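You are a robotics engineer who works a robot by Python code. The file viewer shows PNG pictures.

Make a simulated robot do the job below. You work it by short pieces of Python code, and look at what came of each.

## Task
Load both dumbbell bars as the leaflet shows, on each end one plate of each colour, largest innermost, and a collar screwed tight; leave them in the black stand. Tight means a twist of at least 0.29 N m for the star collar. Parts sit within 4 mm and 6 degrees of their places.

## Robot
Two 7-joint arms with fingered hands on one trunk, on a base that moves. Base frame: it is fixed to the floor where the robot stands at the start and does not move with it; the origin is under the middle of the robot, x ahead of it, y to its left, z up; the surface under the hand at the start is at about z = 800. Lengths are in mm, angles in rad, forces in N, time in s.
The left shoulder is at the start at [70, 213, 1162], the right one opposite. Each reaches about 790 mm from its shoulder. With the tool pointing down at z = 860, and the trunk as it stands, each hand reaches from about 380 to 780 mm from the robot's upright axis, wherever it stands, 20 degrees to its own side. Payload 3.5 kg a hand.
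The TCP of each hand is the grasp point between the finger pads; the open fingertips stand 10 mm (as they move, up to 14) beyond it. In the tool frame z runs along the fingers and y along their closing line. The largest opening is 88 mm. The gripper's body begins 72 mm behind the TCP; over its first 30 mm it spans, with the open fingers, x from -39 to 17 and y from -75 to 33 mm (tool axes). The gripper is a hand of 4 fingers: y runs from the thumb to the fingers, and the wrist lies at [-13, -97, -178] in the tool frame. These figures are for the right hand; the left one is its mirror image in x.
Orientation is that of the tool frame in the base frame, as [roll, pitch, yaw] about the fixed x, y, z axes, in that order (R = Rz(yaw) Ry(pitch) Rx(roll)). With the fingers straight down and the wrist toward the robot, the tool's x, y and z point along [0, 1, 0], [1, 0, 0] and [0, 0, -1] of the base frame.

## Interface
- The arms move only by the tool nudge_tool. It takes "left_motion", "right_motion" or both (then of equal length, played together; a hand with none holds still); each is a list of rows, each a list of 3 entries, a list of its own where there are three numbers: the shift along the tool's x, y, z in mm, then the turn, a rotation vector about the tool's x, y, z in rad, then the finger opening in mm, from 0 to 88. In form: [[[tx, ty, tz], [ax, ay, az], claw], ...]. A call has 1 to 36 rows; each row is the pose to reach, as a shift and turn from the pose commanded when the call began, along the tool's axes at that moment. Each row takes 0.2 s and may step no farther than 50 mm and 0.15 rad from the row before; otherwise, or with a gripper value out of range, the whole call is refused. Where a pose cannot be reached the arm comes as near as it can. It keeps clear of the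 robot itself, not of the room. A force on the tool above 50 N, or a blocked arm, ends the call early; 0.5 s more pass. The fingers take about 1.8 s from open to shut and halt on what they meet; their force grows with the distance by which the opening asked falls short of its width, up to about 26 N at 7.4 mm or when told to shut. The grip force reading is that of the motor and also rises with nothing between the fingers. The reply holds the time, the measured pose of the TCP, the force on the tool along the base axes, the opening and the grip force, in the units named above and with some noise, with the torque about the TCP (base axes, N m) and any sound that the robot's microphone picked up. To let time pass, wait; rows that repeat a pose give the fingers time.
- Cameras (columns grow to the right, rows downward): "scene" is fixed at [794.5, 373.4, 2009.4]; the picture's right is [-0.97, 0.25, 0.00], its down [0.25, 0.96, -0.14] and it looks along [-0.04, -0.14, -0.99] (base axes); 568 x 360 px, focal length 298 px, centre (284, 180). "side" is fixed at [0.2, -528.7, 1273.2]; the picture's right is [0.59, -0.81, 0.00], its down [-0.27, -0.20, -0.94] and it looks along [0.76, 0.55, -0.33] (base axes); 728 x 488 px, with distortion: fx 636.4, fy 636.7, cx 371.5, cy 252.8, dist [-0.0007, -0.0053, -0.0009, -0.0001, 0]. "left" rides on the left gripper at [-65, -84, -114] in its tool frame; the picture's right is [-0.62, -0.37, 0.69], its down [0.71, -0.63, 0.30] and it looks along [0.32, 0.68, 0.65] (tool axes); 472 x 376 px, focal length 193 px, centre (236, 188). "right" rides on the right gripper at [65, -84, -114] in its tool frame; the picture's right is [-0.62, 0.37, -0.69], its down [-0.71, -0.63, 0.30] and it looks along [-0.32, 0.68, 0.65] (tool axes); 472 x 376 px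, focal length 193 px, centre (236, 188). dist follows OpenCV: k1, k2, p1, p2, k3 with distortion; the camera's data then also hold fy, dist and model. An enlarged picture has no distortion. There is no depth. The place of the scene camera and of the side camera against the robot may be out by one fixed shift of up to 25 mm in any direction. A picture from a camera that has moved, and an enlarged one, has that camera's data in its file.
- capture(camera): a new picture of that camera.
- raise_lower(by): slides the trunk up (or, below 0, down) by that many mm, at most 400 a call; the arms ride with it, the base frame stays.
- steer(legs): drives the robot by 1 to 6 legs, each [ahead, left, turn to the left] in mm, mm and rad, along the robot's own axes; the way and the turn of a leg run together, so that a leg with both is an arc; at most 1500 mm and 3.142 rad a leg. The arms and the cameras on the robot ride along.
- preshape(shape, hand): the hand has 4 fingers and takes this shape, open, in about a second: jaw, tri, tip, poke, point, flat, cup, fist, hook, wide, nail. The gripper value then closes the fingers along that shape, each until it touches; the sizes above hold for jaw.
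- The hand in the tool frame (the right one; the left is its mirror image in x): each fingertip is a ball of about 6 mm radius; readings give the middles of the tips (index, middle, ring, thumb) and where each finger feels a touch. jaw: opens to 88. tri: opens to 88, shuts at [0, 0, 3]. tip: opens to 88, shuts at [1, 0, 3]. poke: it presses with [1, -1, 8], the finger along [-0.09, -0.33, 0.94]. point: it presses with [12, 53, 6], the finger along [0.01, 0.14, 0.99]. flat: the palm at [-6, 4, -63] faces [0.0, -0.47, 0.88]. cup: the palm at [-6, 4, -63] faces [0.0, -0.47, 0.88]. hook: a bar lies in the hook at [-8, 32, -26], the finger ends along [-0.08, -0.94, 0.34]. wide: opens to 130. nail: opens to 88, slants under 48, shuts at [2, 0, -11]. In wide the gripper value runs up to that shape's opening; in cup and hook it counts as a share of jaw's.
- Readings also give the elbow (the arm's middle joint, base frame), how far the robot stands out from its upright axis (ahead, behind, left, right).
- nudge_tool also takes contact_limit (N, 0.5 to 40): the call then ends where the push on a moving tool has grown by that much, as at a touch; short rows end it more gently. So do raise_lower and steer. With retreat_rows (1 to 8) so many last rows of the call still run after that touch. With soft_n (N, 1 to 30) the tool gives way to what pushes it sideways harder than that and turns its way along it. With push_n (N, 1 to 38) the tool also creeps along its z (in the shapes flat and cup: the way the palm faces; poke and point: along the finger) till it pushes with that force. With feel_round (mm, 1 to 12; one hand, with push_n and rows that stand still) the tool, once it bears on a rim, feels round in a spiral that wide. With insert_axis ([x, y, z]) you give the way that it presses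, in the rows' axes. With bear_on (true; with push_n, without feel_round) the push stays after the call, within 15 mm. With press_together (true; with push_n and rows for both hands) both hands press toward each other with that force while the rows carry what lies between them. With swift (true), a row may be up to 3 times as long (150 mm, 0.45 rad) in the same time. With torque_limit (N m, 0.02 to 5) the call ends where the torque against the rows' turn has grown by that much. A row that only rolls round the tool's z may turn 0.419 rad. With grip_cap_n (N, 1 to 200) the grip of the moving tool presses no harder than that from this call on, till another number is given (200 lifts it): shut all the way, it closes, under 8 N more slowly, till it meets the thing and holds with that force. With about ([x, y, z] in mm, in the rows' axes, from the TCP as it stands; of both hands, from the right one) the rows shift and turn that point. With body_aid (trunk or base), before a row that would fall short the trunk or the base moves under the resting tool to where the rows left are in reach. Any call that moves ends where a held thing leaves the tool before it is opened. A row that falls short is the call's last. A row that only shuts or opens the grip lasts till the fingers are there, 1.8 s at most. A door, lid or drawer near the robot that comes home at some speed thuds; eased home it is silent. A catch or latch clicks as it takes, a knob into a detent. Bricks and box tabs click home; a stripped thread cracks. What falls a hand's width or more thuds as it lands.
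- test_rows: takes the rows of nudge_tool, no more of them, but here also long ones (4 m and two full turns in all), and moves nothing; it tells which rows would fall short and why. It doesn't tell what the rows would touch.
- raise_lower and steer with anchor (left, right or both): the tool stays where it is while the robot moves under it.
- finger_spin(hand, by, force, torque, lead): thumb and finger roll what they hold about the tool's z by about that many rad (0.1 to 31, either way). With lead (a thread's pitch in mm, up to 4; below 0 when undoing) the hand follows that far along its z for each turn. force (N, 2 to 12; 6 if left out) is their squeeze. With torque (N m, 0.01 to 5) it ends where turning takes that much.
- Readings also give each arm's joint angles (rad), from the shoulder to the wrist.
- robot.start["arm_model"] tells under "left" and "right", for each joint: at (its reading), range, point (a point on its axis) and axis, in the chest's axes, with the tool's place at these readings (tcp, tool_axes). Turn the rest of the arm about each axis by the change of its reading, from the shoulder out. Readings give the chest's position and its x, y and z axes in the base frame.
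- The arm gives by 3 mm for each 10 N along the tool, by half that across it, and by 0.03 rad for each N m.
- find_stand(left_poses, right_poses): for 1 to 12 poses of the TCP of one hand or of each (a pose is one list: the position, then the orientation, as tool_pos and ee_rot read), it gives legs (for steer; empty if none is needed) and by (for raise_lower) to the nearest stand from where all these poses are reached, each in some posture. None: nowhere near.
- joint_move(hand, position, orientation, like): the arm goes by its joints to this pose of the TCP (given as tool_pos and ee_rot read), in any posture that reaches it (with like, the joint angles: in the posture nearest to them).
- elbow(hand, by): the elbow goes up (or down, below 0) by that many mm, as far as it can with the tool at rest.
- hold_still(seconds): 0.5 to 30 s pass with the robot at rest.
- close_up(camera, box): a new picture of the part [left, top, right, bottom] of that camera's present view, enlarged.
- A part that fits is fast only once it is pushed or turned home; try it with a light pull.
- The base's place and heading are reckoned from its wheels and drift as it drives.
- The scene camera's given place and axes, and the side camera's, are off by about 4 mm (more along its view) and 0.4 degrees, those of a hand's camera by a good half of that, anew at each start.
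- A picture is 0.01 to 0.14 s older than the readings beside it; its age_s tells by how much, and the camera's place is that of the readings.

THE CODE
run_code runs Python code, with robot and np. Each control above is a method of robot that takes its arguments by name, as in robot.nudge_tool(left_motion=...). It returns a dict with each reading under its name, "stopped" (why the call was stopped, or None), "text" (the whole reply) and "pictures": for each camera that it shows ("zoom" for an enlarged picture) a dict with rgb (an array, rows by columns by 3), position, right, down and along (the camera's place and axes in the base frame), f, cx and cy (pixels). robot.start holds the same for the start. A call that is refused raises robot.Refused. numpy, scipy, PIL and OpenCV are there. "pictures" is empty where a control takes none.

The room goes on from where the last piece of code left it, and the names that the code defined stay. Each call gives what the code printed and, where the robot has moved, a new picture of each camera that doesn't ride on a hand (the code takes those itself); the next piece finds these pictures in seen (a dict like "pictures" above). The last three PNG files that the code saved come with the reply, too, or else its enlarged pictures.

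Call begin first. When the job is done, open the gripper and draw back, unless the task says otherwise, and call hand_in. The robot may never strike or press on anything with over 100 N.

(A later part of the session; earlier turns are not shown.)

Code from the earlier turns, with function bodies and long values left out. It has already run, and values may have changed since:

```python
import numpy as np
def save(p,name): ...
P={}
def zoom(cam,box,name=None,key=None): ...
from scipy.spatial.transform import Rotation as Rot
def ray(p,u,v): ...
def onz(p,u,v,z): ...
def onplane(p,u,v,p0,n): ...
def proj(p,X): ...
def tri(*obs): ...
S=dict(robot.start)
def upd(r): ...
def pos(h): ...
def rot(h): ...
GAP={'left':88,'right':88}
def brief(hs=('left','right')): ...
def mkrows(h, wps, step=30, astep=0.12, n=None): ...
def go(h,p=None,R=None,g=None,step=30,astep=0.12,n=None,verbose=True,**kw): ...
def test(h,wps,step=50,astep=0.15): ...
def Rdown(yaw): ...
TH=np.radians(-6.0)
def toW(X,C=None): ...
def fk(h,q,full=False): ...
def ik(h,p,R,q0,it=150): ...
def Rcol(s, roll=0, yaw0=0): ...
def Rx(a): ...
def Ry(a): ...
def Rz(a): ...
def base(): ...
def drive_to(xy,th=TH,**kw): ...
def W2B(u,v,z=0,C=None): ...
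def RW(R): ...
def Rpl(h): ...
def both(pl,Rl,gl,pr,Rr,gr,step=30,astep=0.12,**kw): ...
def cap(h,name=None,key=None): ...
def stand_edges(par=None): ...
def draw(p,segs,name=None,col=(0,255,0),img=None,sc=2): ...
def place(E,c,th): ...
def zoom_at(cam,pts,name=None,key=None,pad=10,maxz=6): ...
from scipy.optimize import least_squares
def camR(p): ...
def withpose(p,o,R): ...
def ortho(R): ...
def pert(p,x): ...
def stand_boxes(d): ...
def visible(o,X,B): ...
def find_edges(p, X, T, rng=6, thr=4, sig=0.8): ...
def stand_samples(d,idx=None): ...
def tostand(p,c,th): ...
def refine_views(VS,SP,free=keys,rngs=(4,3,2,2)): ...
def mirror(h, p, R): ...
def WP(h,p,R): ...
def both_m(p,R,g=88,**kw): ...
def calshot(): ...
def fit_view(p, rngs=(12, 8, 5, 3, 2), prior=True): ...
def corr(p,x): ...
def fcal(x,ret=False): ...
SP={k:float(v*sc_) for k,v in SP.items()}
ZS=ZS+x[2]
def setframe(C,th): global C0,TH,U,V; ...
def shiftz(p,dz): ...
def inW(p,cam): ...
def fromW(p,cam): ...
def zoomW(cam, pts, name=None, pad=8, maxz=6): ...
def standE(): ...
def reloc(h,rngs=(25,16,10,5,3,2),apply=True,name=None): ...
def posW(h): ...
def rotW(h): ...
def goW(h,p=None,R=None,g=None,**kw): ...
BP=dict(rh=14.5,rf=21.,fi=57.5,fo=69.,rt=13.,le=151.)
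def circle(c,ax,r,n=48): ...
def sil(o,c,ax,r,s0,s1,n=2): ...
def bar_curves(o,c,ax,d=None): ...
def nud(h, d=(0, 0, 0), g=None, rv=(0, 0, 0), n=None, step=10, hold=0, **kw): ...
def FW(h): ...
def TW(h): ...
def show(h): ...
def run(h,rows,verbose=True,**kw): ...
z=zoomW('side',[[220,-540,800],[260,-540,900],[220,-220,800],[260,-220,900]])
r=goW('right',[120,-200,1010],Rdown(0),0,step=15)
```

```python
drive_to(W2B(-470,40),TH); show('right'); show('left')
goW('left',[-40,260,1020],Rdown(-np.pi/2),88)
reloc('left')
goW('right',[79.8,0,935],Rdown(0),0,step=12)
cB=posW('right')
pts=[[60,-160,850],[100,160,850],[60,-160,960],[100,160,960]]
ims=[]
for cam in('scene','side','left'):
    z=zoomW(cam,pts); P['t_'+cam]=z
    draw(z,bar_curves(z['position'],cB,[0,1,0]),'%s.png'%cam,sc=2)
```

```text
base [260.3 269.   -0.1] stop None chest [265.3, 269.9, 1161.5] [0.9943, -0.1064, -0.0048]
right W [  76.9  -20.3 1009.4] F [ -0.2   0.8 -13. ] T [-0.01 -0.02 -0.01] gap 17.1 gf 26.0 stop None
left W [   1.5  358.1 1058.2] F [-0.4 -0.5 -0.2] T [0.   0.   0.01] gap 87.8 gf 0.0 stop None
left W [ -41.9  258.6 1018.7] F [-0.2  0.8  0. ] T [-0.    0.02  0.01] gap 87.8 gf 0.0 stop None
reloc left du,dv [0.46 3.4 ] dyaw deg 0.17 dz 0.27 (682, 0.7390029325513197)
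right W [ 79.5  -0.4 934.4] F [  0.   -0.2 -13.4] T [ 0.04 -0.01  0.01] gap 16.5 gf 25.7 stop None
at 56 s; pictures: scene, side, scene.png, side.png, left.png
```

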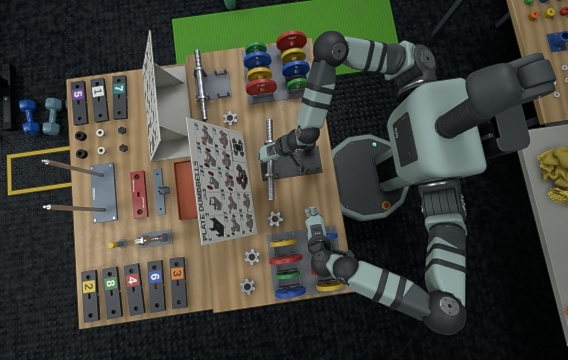

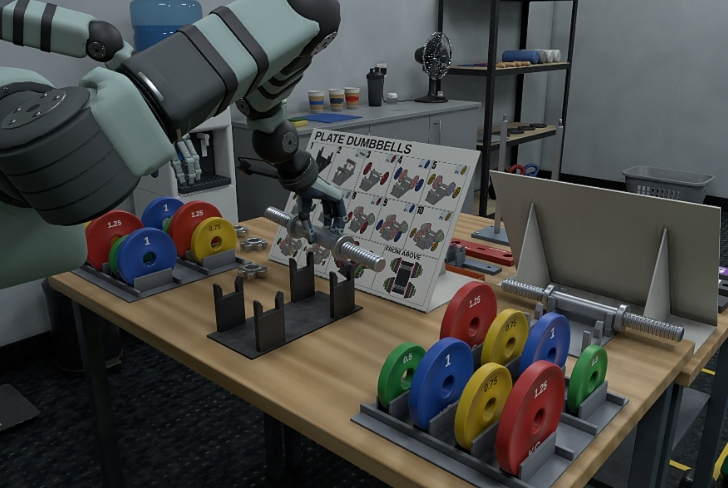

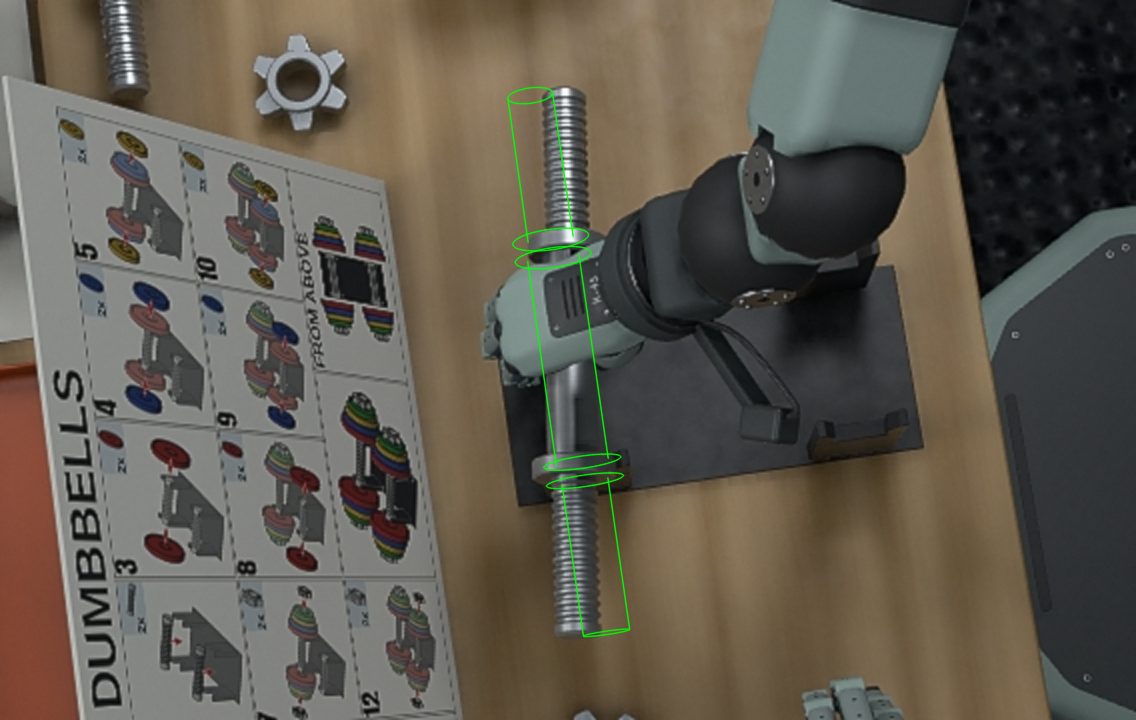

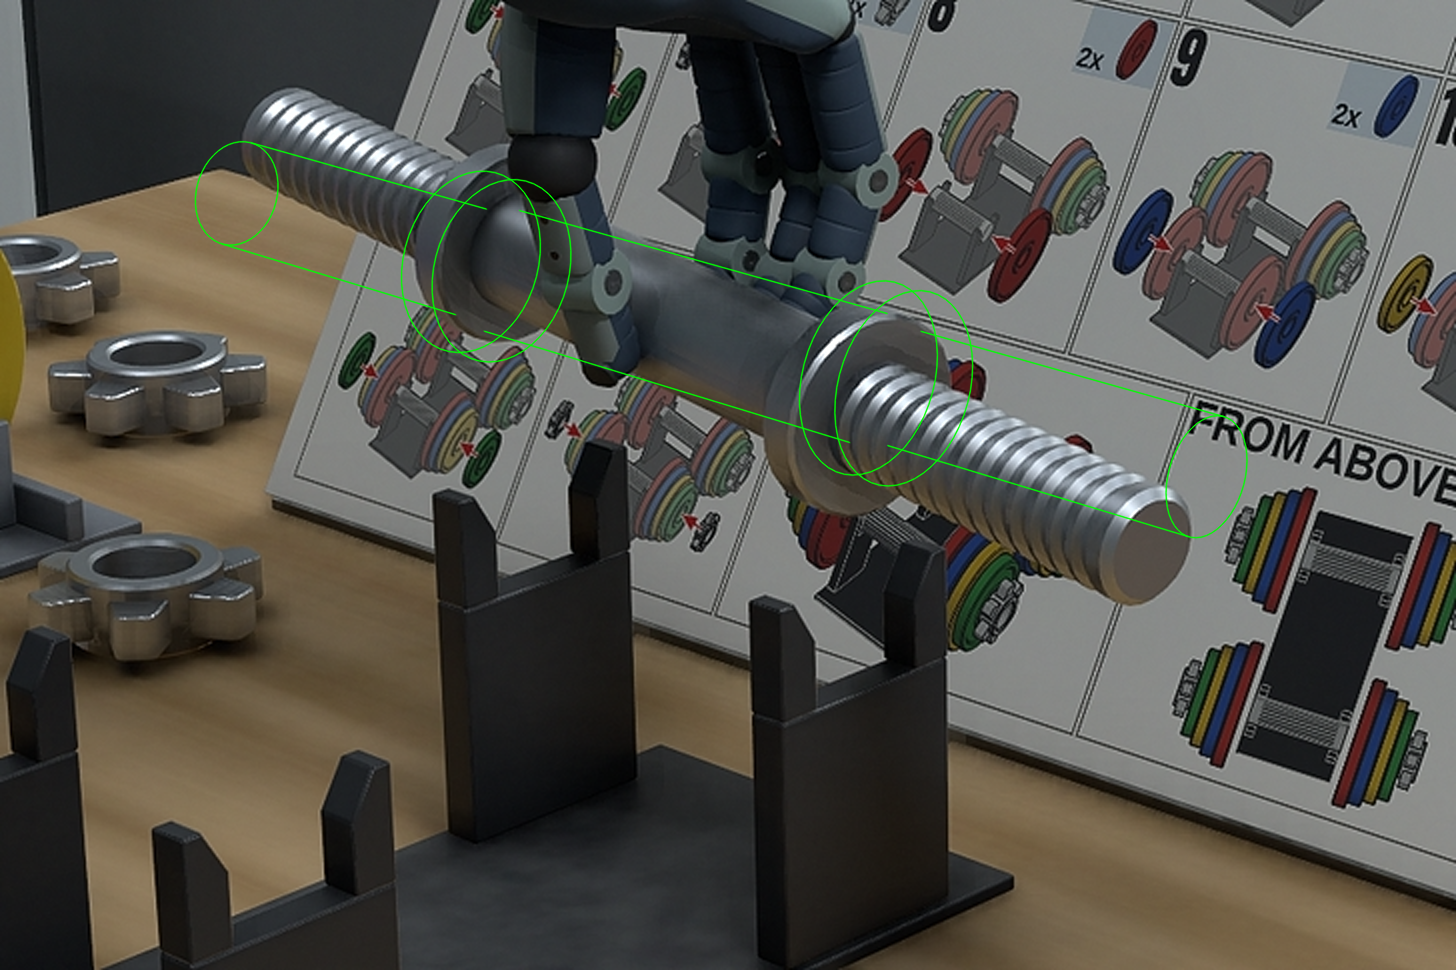

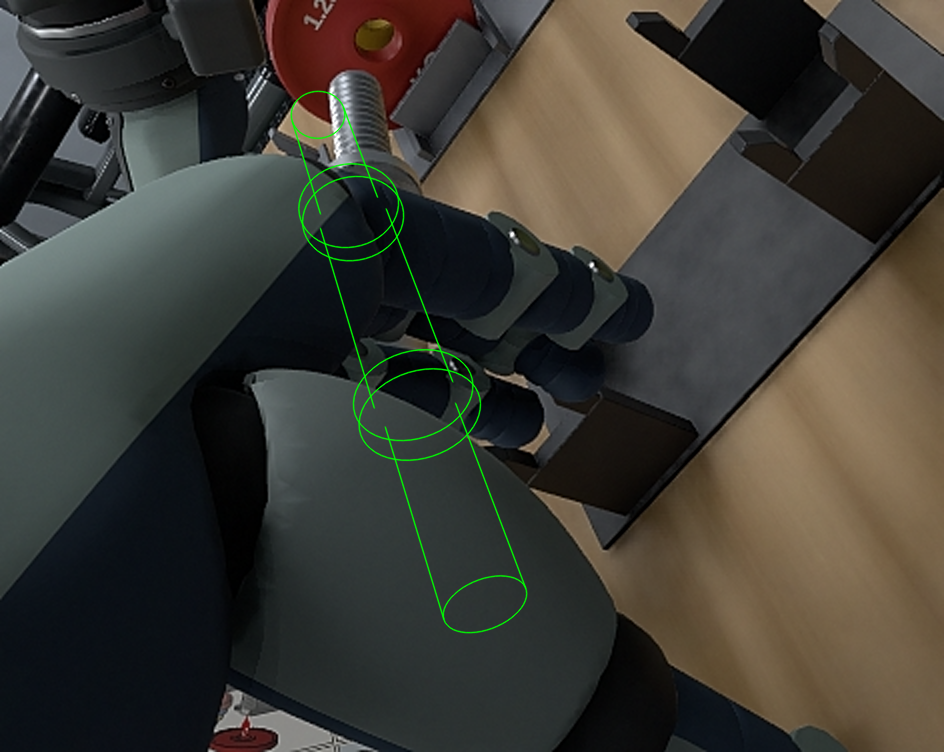

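```python
def axv(yaw,pit): return np.array([-np.sin(yaw)*np.cos(pit),np.cos(yaw)*np.cos(pit),np.sin(pit)])
def cyl_hit(o,X,c,ax,r,s0,s1):
    # does the segment o->X pass through the solid cylinder
    D=X-o; w=o-c; wa=w@ax; Da=D@ax; wp=w-wa*ax; Dp=D-np.outer(Da,ax)
    A=(Dp**2).sum(1);B=Dp@wp;Cc=wp@wp-r*r; disc=B*B-A*Cc; ok=disc>0; sq=np.sqrt(np.maximum(disc,0))
    t0=(-B-sq)/A;t1=(-B+sq)/A; ta=(s0-wa)/Da;tb=(s1-wa)/Da
    lo=np.maximum(t0,np.minimum(ta,tb));hi=np.minimum(t1,np.maximum(ta,tb))
    return ok&(lo<hi)&(lo<1)&(hi>0)
def bar_pts(o,x,d):
    c=x[:3];ax=axv(x[3],x[4]); L=[]
    L+=sil(o,c,ax,d['rh'],-d['fi']+12,d['fi']-12,20)
    for s in(-1,1):
        L+=[circle(c+ax*s*(d['fi']+1),ax,d['rf'],60),circle(c+ax*s*(d['fo']-1),ax,d['rf'],60),circle(c+ax*s*d['le'],ax,d['re'],60)]
        L+=sil(o,c,ax,d['rt'],s*(d['fo']+3),s*(d['le']-3),40)
    X=np.concatenate(L);T=np.concatenate([np.gradient(l,axis=0) for l in L]);T/=np.linalg.norm(T,axis=1)[:,None]
    return X,T
def bar_vis(o,X,x,d):
    c=x[:3];ax=axv(x[3],x[4]); h=cyl_hit(o,X,c,ax,d['rh']-.5,-d['fi'],d['fi'])|cyl_hit(o,X,c,ax,d['re']-.3,-d['le']+.2,d['le']-.2)|cyl_hit(o,X,c,ax,d['rt']-.4,-d['le']+2,d['le']-2)
    for s in(-1,1): h|=cyl_hit(o,X,c,ax,d['rf']-.3,s*(d['fi']+1.2),s*(d['fo']-1.2))
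    return ~h
BP['re']=11.
def fit_bar(views,x0,free=(),rngs=(6,4,3,2),d0=None,fixed=()):
    x=np.array(x0,float); d=dict(d0 or BP)
    for rng in rngs:
        obs=[]
        for p in views:
            o=np.array(p['position']);X,T=bar_pts(o,x,d); vi=np.where(bar_vis(o,X,x,d))[0]
            i,q,n,g=find_edges(p,X[vi],T[vi],rng,thr=4); obs.append((vi[i],q,n,np.linalg.norm(x[:3]-o)/p['f']))
        def f(y):
            dd=dict(d);dd.update({k:y[5+j] for j,k in enumerate(free)}); out=[]
            for p,(i,q,n,sc) in zip(views,obs):
                X,T=bar_pts(np.array(p['position']),y,dd); out.append(((proj(p,X[i])-q)*n).sum(1))
            out.append(np.array([(y[j]-x0[j])*1e3 for j in fixed]))
            return np.concatenate(out)
        r=least_squares(f,np.r_[x,[d[k] for k in free]],loss='cauchy',f_scale=max(.7,rng/4),x_scale=[1,1,1,.01,.01]+[1]*len(free),max_nfev=30); x=r.x[:5]
        d.update({k:float(r.x[5+j]) for j,k in enumerate(free)})
    print('bar c',x[:3],'yaw,pitch deg',np.degrees(x[3:]),'n',len(r.fun),'in %.2f'%np.mean(np.abs(r.fun)<1),{k:round(d[k],2) for k in free})
    return x,d
a,b=P['t_scene'],P['t_side']
e1,_=tri((a,283,46.5),(b,575.5,276.5));e2,_2=tri((a,288.5,317),(b,142,69)); print(e1,_,e2,_2,np.linalg.norm(e2-e1))
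ax=(e2-e1)/np.linalg.norm(e2-e1); x0=np.r_[(e1+e2)/2,np.arctan2(-ax[0],ax[1]),np.arcsin(ax[2])]
xb,d=fit_bar([a,b],x0); xb,d=fit_bar([a,b],xb,free=('rh','rf','fi','fo','rt','le','re'),rngs=(3,2,2))
draw(a,bar_curves(a['position'],xb[:3],axv(*xb[3:]),d),'a.png');draw(b,bar_curves(b['position'],xb[:3],axv(*xb[3:]),d),'b.png');
```

```text
[  59.74 -153.66  924.27] [0.1, 0.1] [ 94.59 149.97 945.06] [0.4, 0.4] 306.33513894173063
bar c [ 77.24  -0.82 935.15] yaw,pitch deg [-5.8  4.2] n 590 in 0.77 {}
bar c [ 77.83  -0.76 934.76] yaw,pitch deg [-6.32  3.85] n 745 in 0.89 {'rh': 13.99, 'rf': 21.52, 'fi': 56.52, 'fo': 68.7, 'rt': 12.27, 'le': 151.62, 're': 12.42}
at 56 s; pictures: a.png, b.png
```

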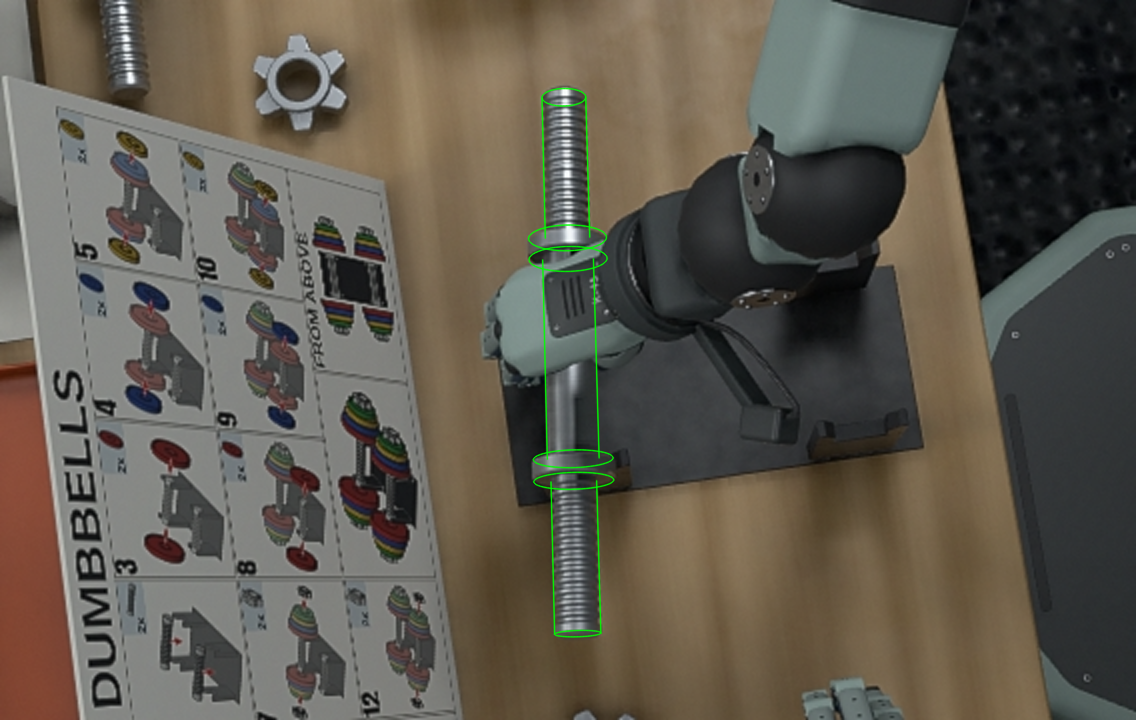

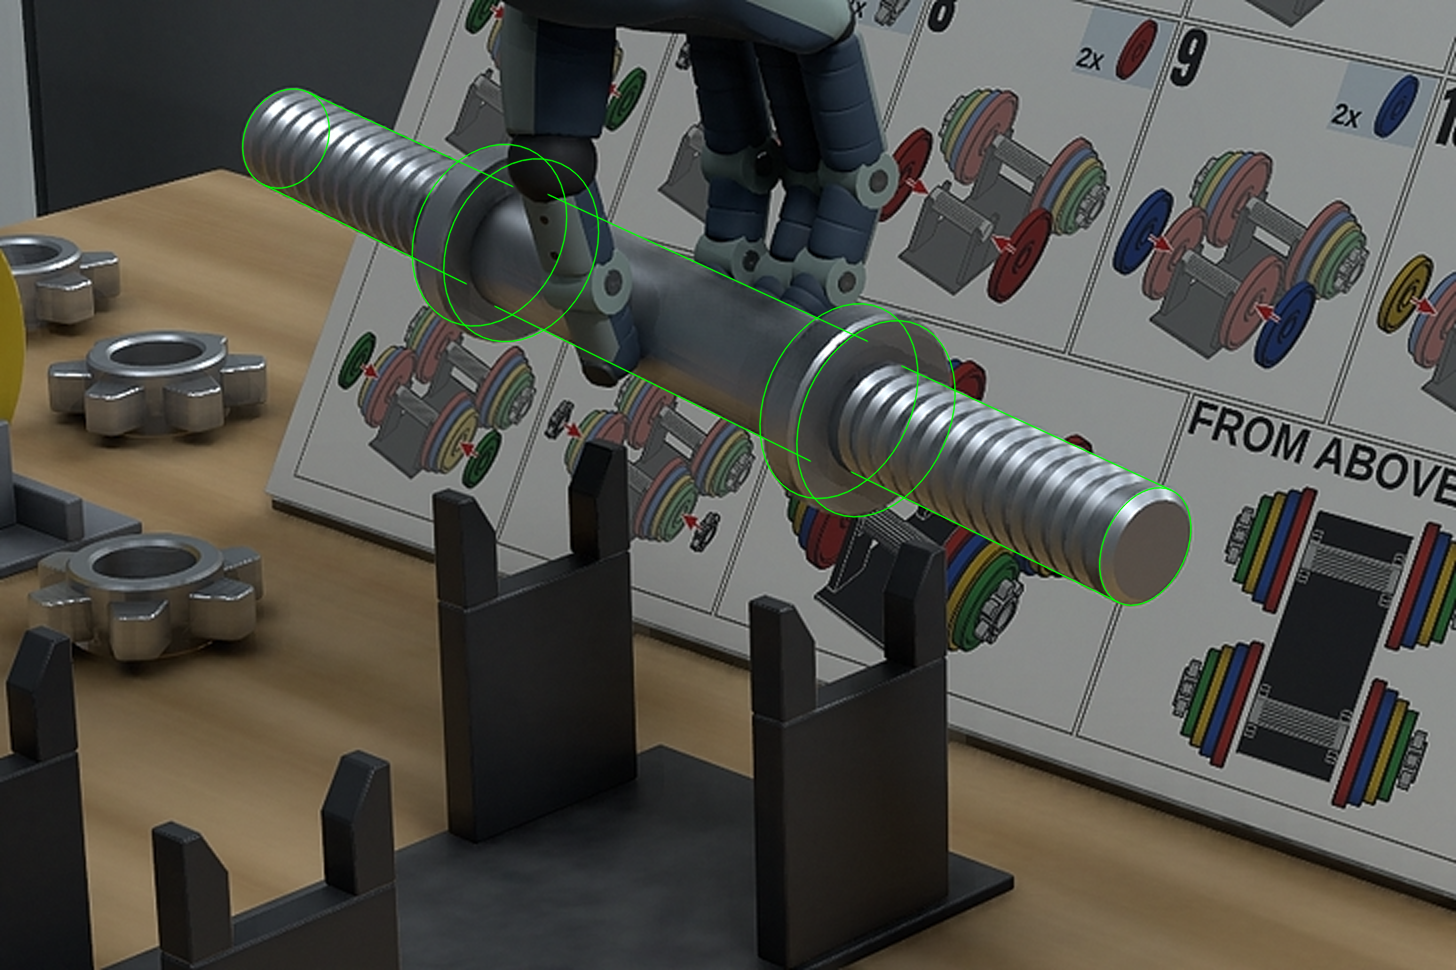

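```python
BP.update(d); ZB=ZS+SP['hb']+BP['rh']; print('axis height',ZB)
def bar_views(x):
    pts=[x[:3]+axv(*x[3:])*s*160+[a,0,b] for s in(-1,1) for a in(-20,20) for b in(-20,20)]
    return [zoomW('scene',pts),zoomW('side',pts)]
def square_bar(xb,target,h='right'):
    rv=Rot.from_matrix(Rx(-xb[4])@Rz(-xb[3])).as_rotvec()
    nud(h,np.array(target)-xb[:3],rv=rv,about=xb[:3]-posW(h),step=6,hold=2)
    x0=np.r_[target,0,0]; vs=bar_views(x0); x,_=fit_bar(vs,x0,rngs=(10,6,4,3,2)); return x,vs
xb,vs=square_bar(xb,[79.8,0,918])
xb,vs=square_bar(xb,[79.8,0,913])
for p,n in zip(vs,'ab'): draw(p,bar_curves(p['position'],xb[:3],axv(*xb[3:])),n+'.png')
z=zoomW('right',[[50,40,880],[110,70,880],[50,40,930],[110,70,930]],'c.png')
```

```text
axis height 876.466352871658
right W [ 81.4   0.1 917.7] F [ -0.6   0.4 -13.5] T [0.06 0.01 0.  ] gap 16.5 gf 26.0 stop None
bar c [ 79.82  -0.68 918.73] yaw,pitch deg [0.08 0.23] n 768 in 0.83 {}
right W [ 81.4   0.6 912.4] F [  0.4  -0.2 -14.1] T [ 0.05  0.02 -0.01] gap 17.0 gf 25.7 stop None
bar c [ 80.4   -0.47 913.02] yaw,pitch deg [3.73 0.76] n 768 in 0.86 {}
at 58 s; pictures: scene, side, a.png, b.png, c.png
```

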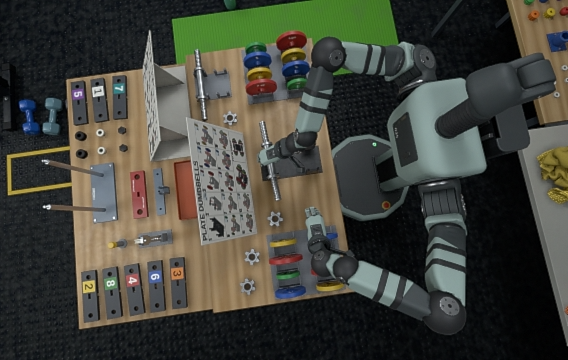

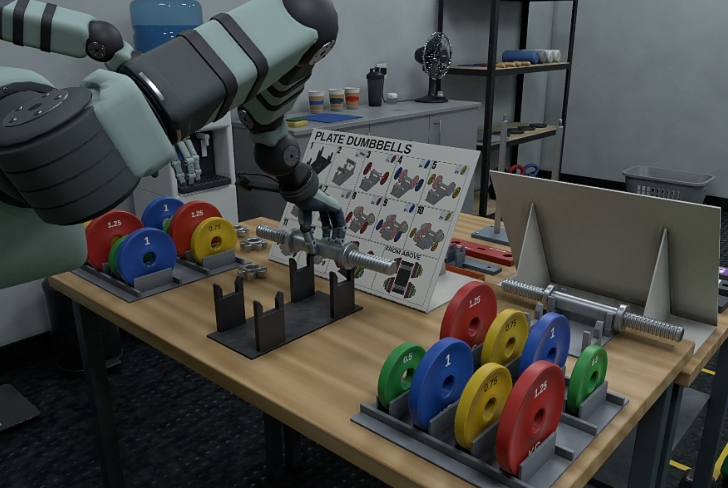

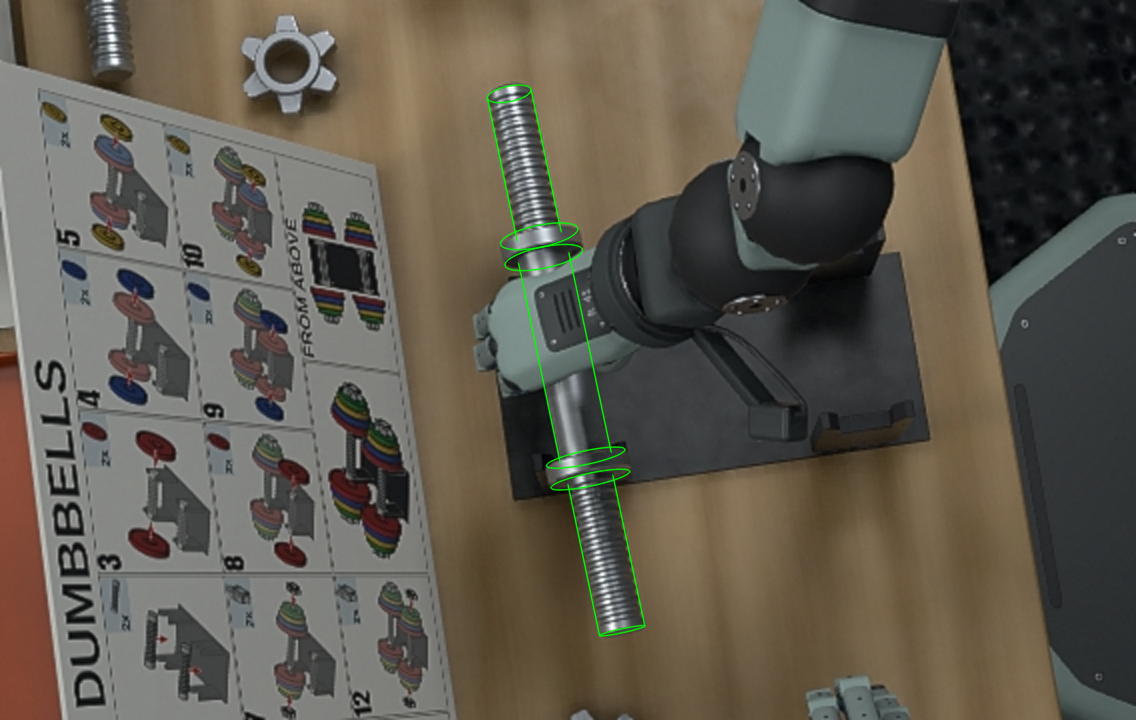

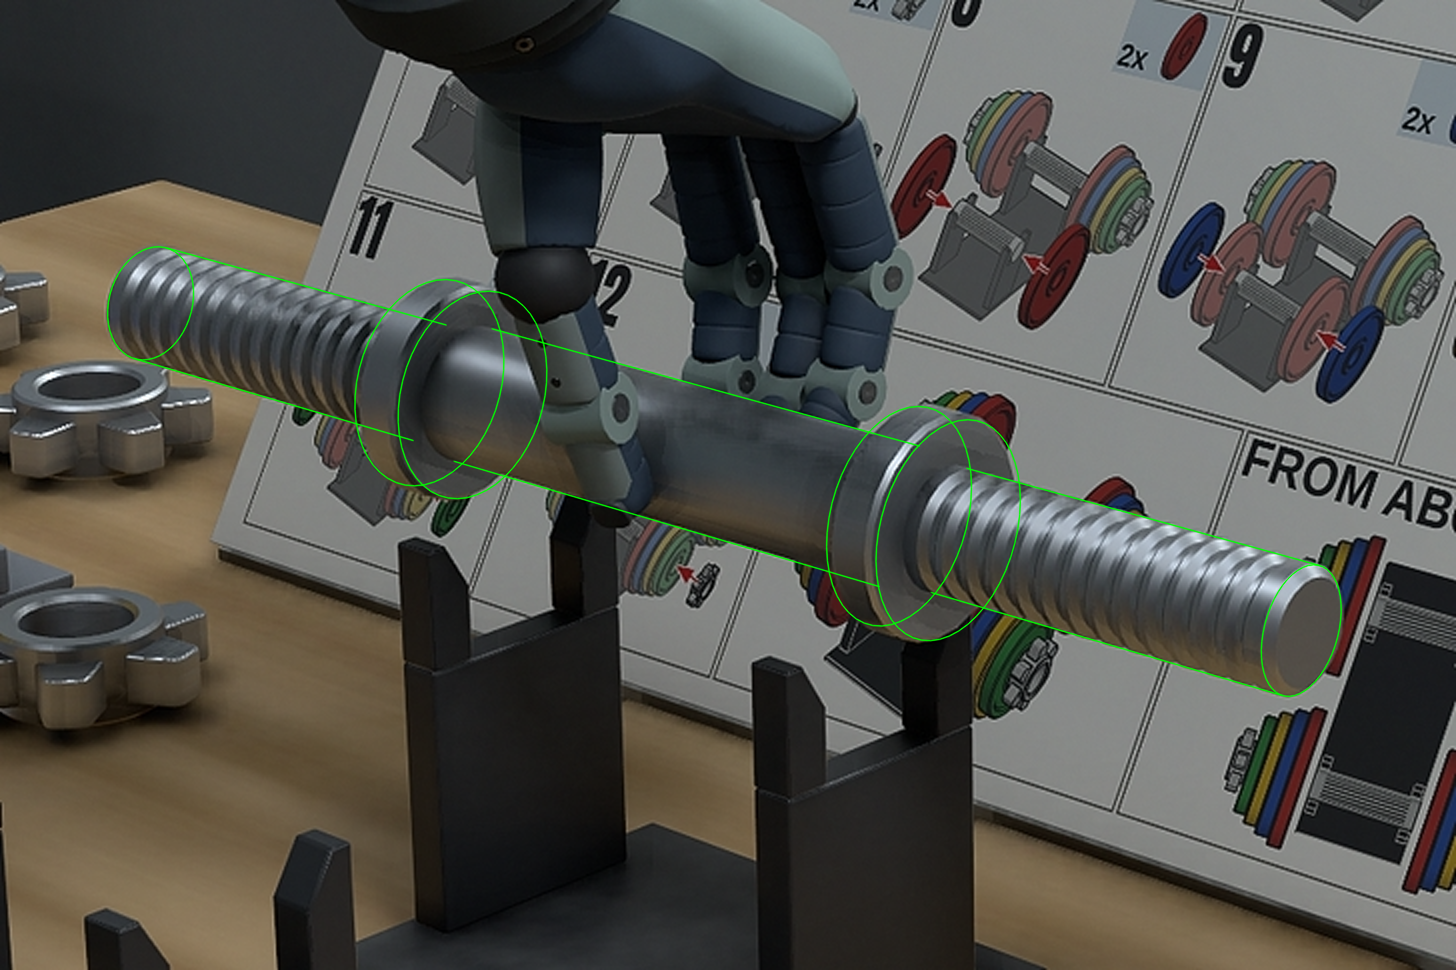

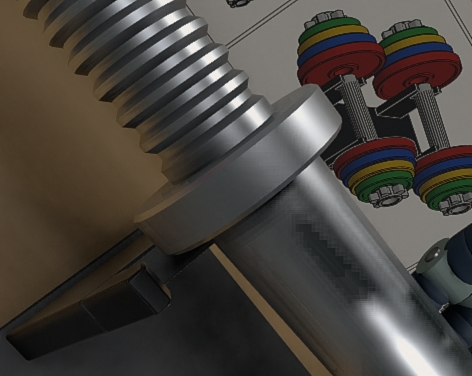

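```python
for i in range(6):
    upd(robot.hold_still(seconds=0.7)); vs=bar_views(xb); xb,_=fit_bar(vs,xb,rngs=(14,8,4,3,2)); print('  ',S['time_s'],S['right_fingertips'],S['right_finger_gap'])
```

```text
bar c [ 79.89   0.63 912.58] yaw,pitch deg [5.44 1.71] n 767 in 0.86 {}
   58.8 [[7.1, 14.2, 4.0], [-9.4, 14.5, 2.4], [-23.0, 16.4, 0.7], [-1.6, -18.4, 1.5]] 16.7
bar c [ 79.84   0.61 912.64] yaw,pitch deg [3.26 0.75] n 765 in 0.84 {}
   59.5 [[5.4, 14.7, 4.0], [-9.4, 14.5, 2.4], [-22.9, 14.7, -0.8], [-1.1, -18.5, 2.3]] 16.8
bar c [ 79.62   1.18 912.56] yaw,pitch deg [3.17 1.39] n 745 in 0.86 {}
   60.2 [[5.9, 14.3, 2.3], [-9.2, 14.9, 3.3], [-22.9, 14.7, -0.8], [-0.5, -19.2, 1.1]] 17.0
bar c [ 79.63   1.11 912.54] yaw,pitch deg [3.18 1.38] n 747 in 0.86 {}
   60.9 [[5.9, 14.3, 2.3], [-9.2, 14.9, 3.3], [-22.9, 14.7, -0.8], [-0.5, -19.2, 1.1]] 17.0
bar c [ 81.51   2.22 910.65] yaw,pitch deg [1.29 2.82] n 405 in 0.62 {}
   61.6 [[6.0, 15.5, 4.6], [-9.2, 14.9, 3.3], [-22.5, 14.2, 0.1], [2.5, -18.3, 1.8]] 17.0
bar c [ 80.16   2.2  912.19] yaw,pitch deg [-2.33  3.51] n 750 in 0.85 {}
   62.3 [[4.6, 16.3, 4.1], [-9.2, 14.9, 3.3], [-23.1, 12.8, 0.0], [2.0, -17.7, 2.6]] 17.0
at 62 s; pictures: scene, side, 168_zoom.png, 171_zoom.png, 173_zoom.png
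```

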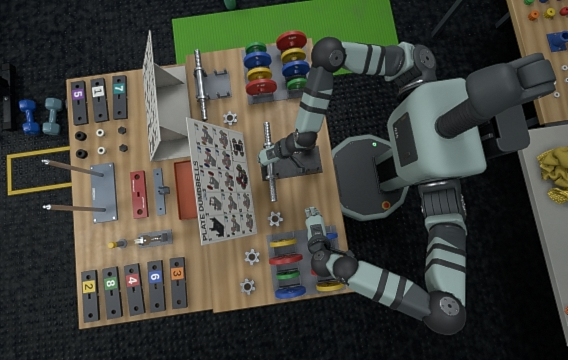

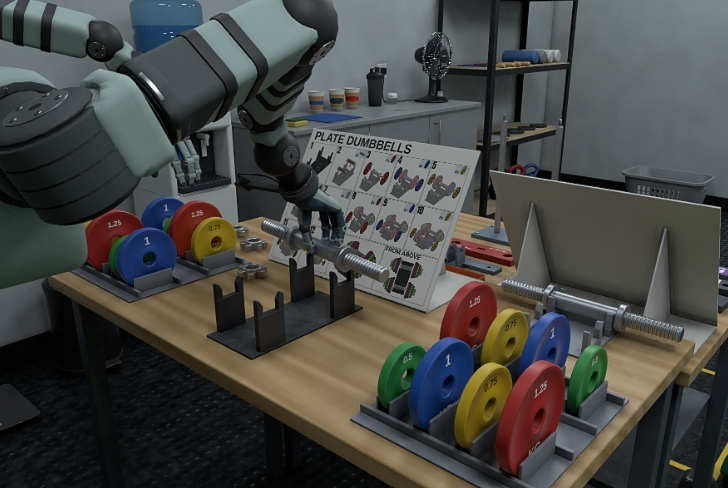

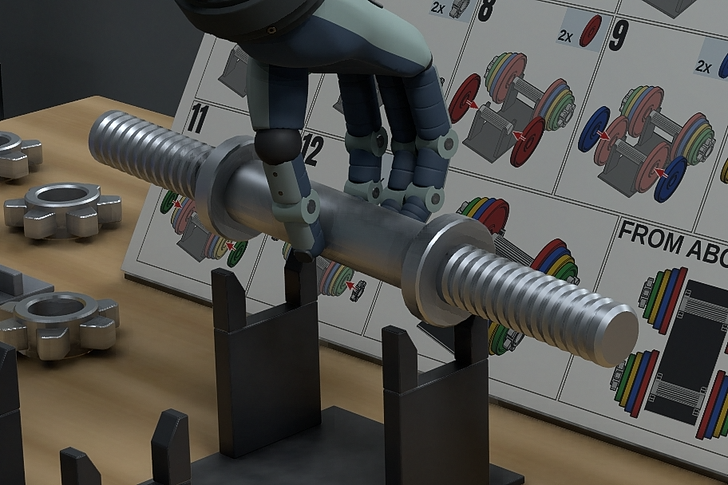

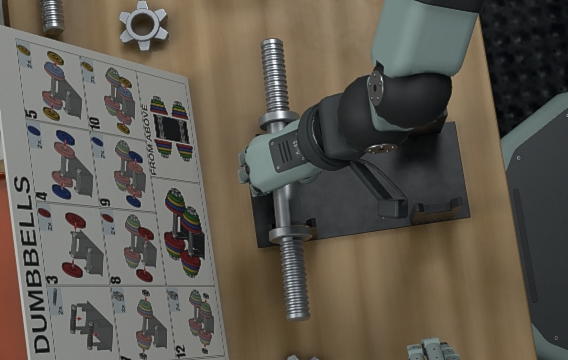

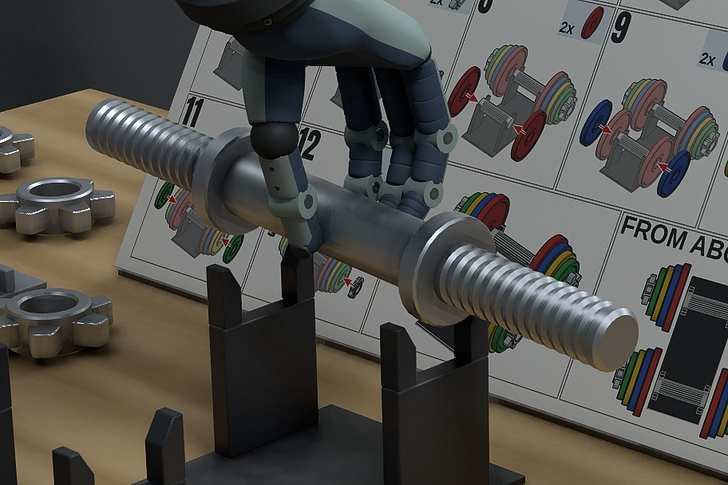

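```python
nud('right',[-0.3,-2.0,-1],rv=[-0.045,0,0],n=1)
r=nud('right',[0,0,-39],step=3,contact_limit=10)
xb,_=fit_bar(bar_views(np.r_[79.8,0,posW('right')[2],0,0]),np.r_[79.8,0,posW('right')[2],0,0],rngs=(12,8,4,3,2))
vs=bar_views(xb); draw(vs[1],bar_curves(vs[1]['position'],xb[:3],axv(*xb[3:])),'b.png')
z=zoomW('right',[[50,40,850],[110,70,850],[50,40,900],[110,70,900]],'c.png')
```

```text
right W [ 81.5  -1.7 912.4] F [  1.    0.4 -13.2] T [ 0.   -0.02 -0.02] gap 17.0 gf 25.9 stop None
right W [ 82.9  -1.6 875.6] F [ 0.9 -0.6 -6.4] T [-0.04 -0.07  0.  ] gap 17.1 gf 25.7 stop None
bar c [ 80.27  -1.42 876.27] yaw,pitch deg [0.54 0.01] n 736 in 0.83 {}
at 66 s; pictures: scene, side, b.png, c.png
```

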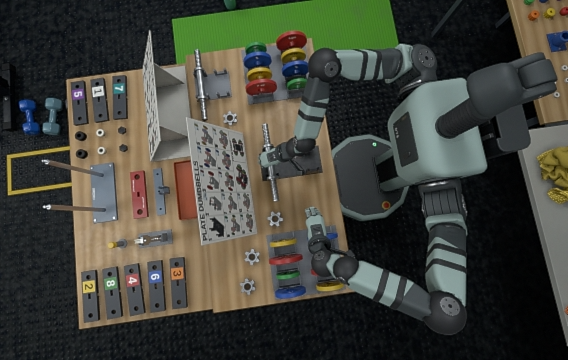

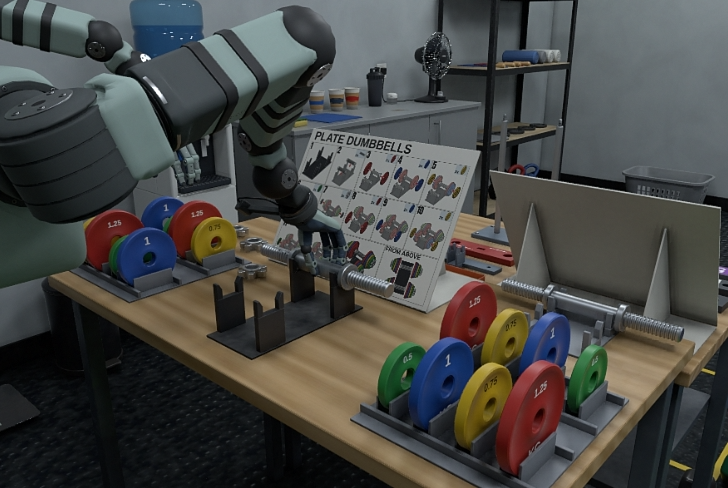

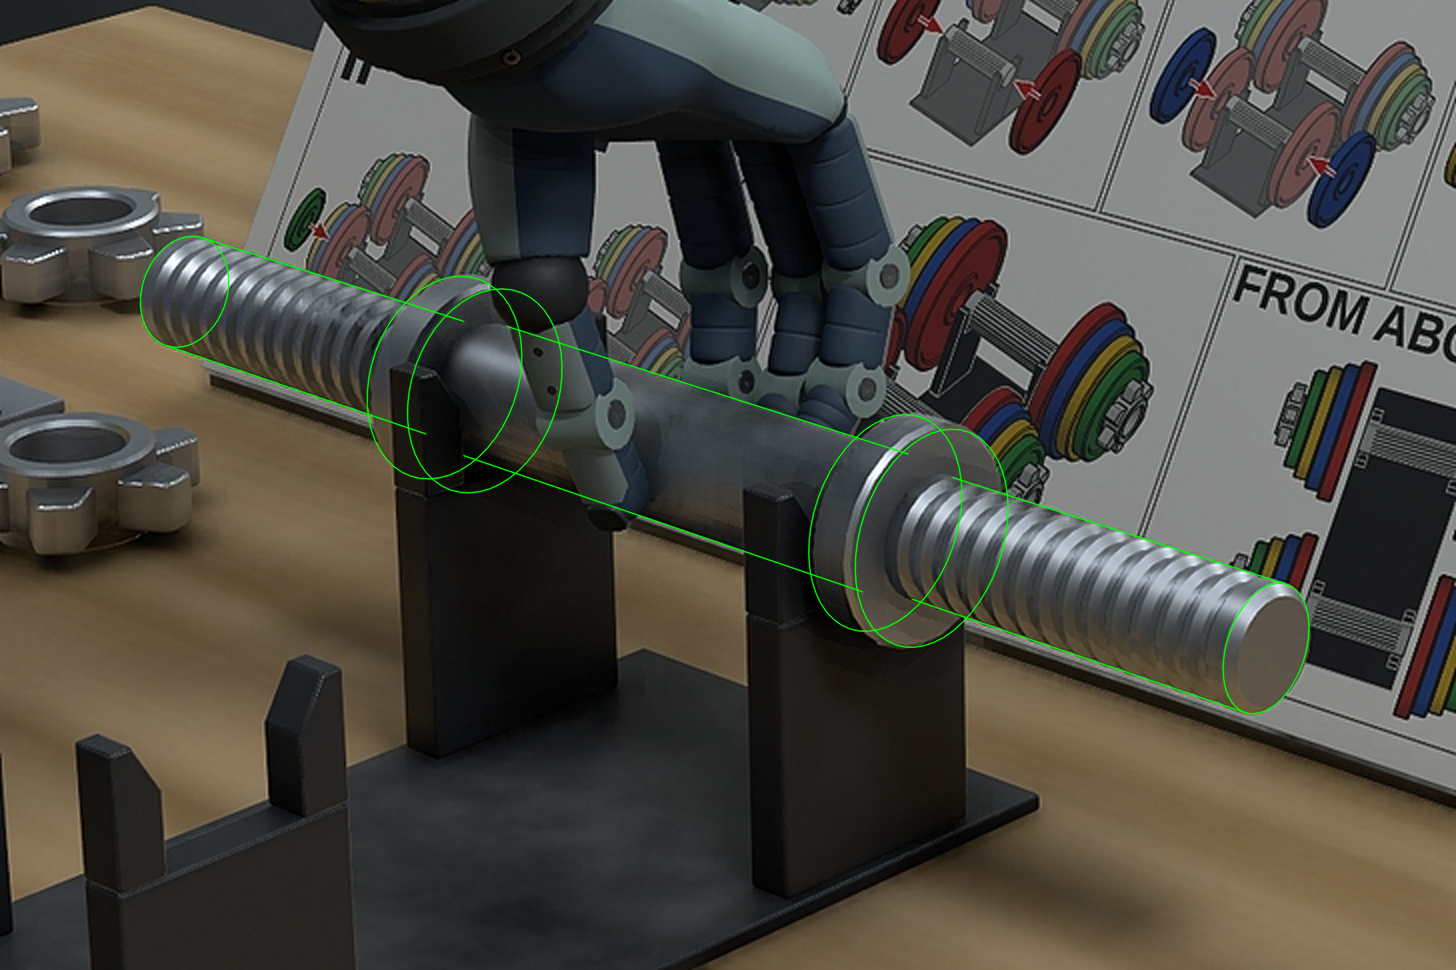

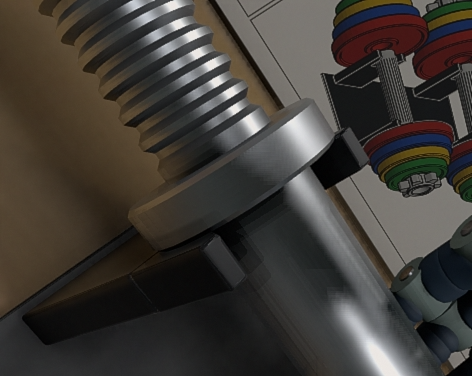

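```python
nud('right',[-0.5,1.2,-0.5])
nud('right',g=56,hold=2)
nud('right',[0,0,140],step=20)
xb,_=fit_bar(bar_views(xb),xb,rngs=(6,4,3,2)); BAR={'far':xb.copy()}
both(W2B(-20,290,1060),Rpl('left'),88,W2B(80,-170,1040),RW(Rdown(0)),56)
drive_to(W2B(-420,-140),TH)
reloc('left')
test('right',[(W2B(324.5,-377,950),RW(Rdown(0)),50),(W2B(324.5,-377,830),RW(Rdown(0)),50)])
print(S['chest position'])
```

```text
right W [ 82.8  -1.3 875.3] F [ 0.4 -1.4 -3.3] T [-0.03 -0.   -0.06] gap 17.2 gf 26.4 stop None
right W [ 80.9  -2.8 874.8] F [-0.1  0.3  0.1] T [ 0.   -0.04  0.  ] gap 54.4 gf 0.0 stop None
right W [  80.7   -0.1 1011.8] F [0.7 0.8 0.3] T [0.   0.05 0.  ] gap 54.4 gf 0.0 stop None
bar c [ 79.7   -1.34 876.2 ] yaw,pitch deg [0.8  0.01] n 712 in 0.83 {}
left p [ 731.8  468.5 1061.4] rpy [3.14, 0.003, -0.102] F [0.1, 0.1, 0.3] T [-0.02, 0.0, 0.0] gap 87.8 gf 0.0 stop: None
right p [ 784.6    1.6 1038.2] rpy [-3.14, -0.004, 1.472] F [-0.1, -0.7, 0.1] T [0.0, -0.03, -0.04] gap 54.4 gf 0.0 stop: None
base [285.7   83.5   -0.11] stop None chest [290.9, 84.7, 1160.4] [0.9939, -0.1099, -0.0031]
reloc left du,dv [-0.2 -3. ] dyaw deg -0.33 dz -0.12 (736, 0.7703804347826086)
right hand would fall short: row 8 (row 8: the arm is stretched; short by 30.0 mm and 0.0 rad; the last pose is in reach with the trunk moved by -50.0 mm; with body_aid the robot looks for a place from which the rows are in reach)
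right fingertips at the last pose, as now bent (base frame): [[1038.0, -232.0, 827.0], [1036.0, -247.0, 827.0], [1035.0, -260.0, 830.0], [969.0, -229.0, 828.0]]
[290.9, 84.7, 1160.4]
at 76 s; pictures: scene, side, 192_zoom.png, 194_zoom.png, 198_zoom.png
```

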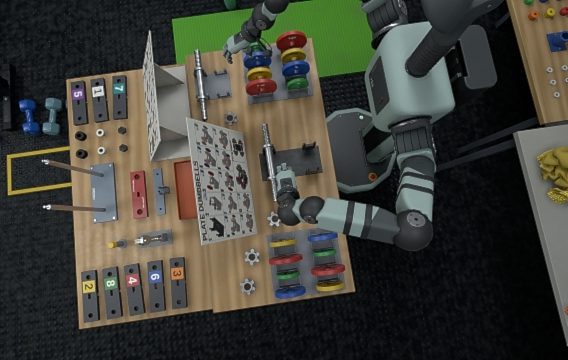

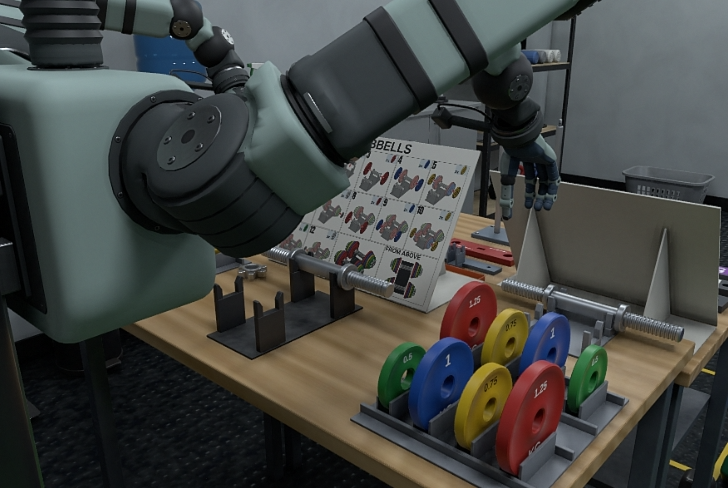

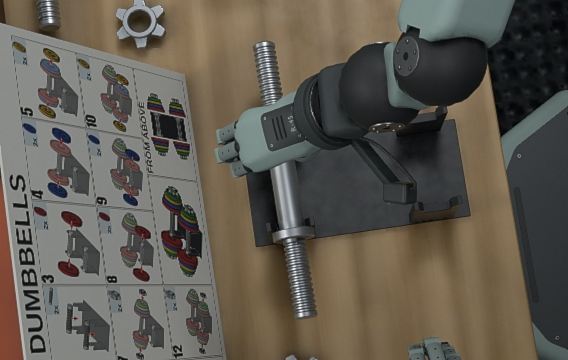

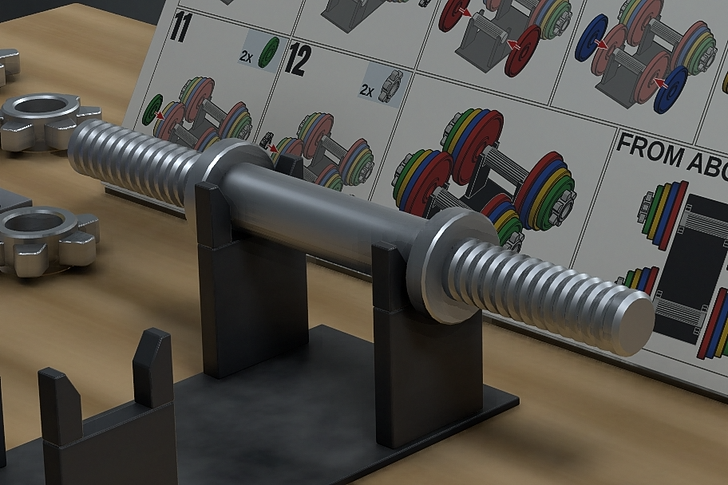

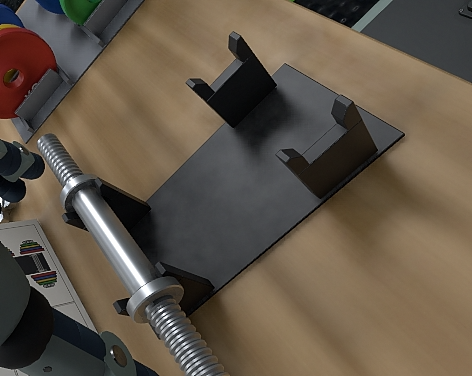

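```python
nud('left',[-50,0,0],step=25)
drive_to(W2B(-370,-140),TH)
reloc('left')
test('right',[(W2B(324.5,-377,950),RW(Rdown(0)),50),(W2B(324.5,-377,830),RW(Rdown(0)),50)])
goW('right',[290,-377,960],Rdown(0),50)
z=zoomW('right',[[300,-530,834],[345,-530,834],[300,-225,834],[345,-225,834]])
x0=np.r_[324.5,-379,834,0,0]
xs,_=fit_bar([z],x0,fixed=(2,4),rngs=(6,4,3,2))
draw(z,bar_curves(z['position'],xs[:3],axv(*xs[3:])),'a.png',sc=2)
zoomW('side',[[220,-480,800],[420,-480,1000],[220,-290,800],[420,-290,1000]],'b.png');
```

```text
left W [ -21.9  111.6 1059.8] F [0.4 0.  0.6] T [0.03 0.   0.02] gap 87.8 gf 0.1 stop None
base [339.4   74.5   -0.11] stop None chest [345.8, 76.2, 1161.6] [0.9939, -0.1101, -0.0037]
reloc left du,dv [ 0.23 -2.62] dyaw deg 0.03 dz 0.94 (695, 0.781294964028777)
every row is in reach
right fingertips at the last pose, as now bent (base frame): [[1037.0, -235.0, 827.0], [1035.0, -250.0, 827.0], [1034.0, -264.0, 830.0], [968.0, -233.0, 828.0]]
right W [ 289.2 -377.7  960.6] F [-0.1  0.6 -0.9] T [0.04 0.02 0.01] gap 49.2 gf 0.0 stop None
bar c [ 324.13 -379.56  834.  ] yaw,pitch deg [0.41 0.51] n 283 in 0.75 {}
at 80 s; pictures: scene, side, a.png, b.png
```

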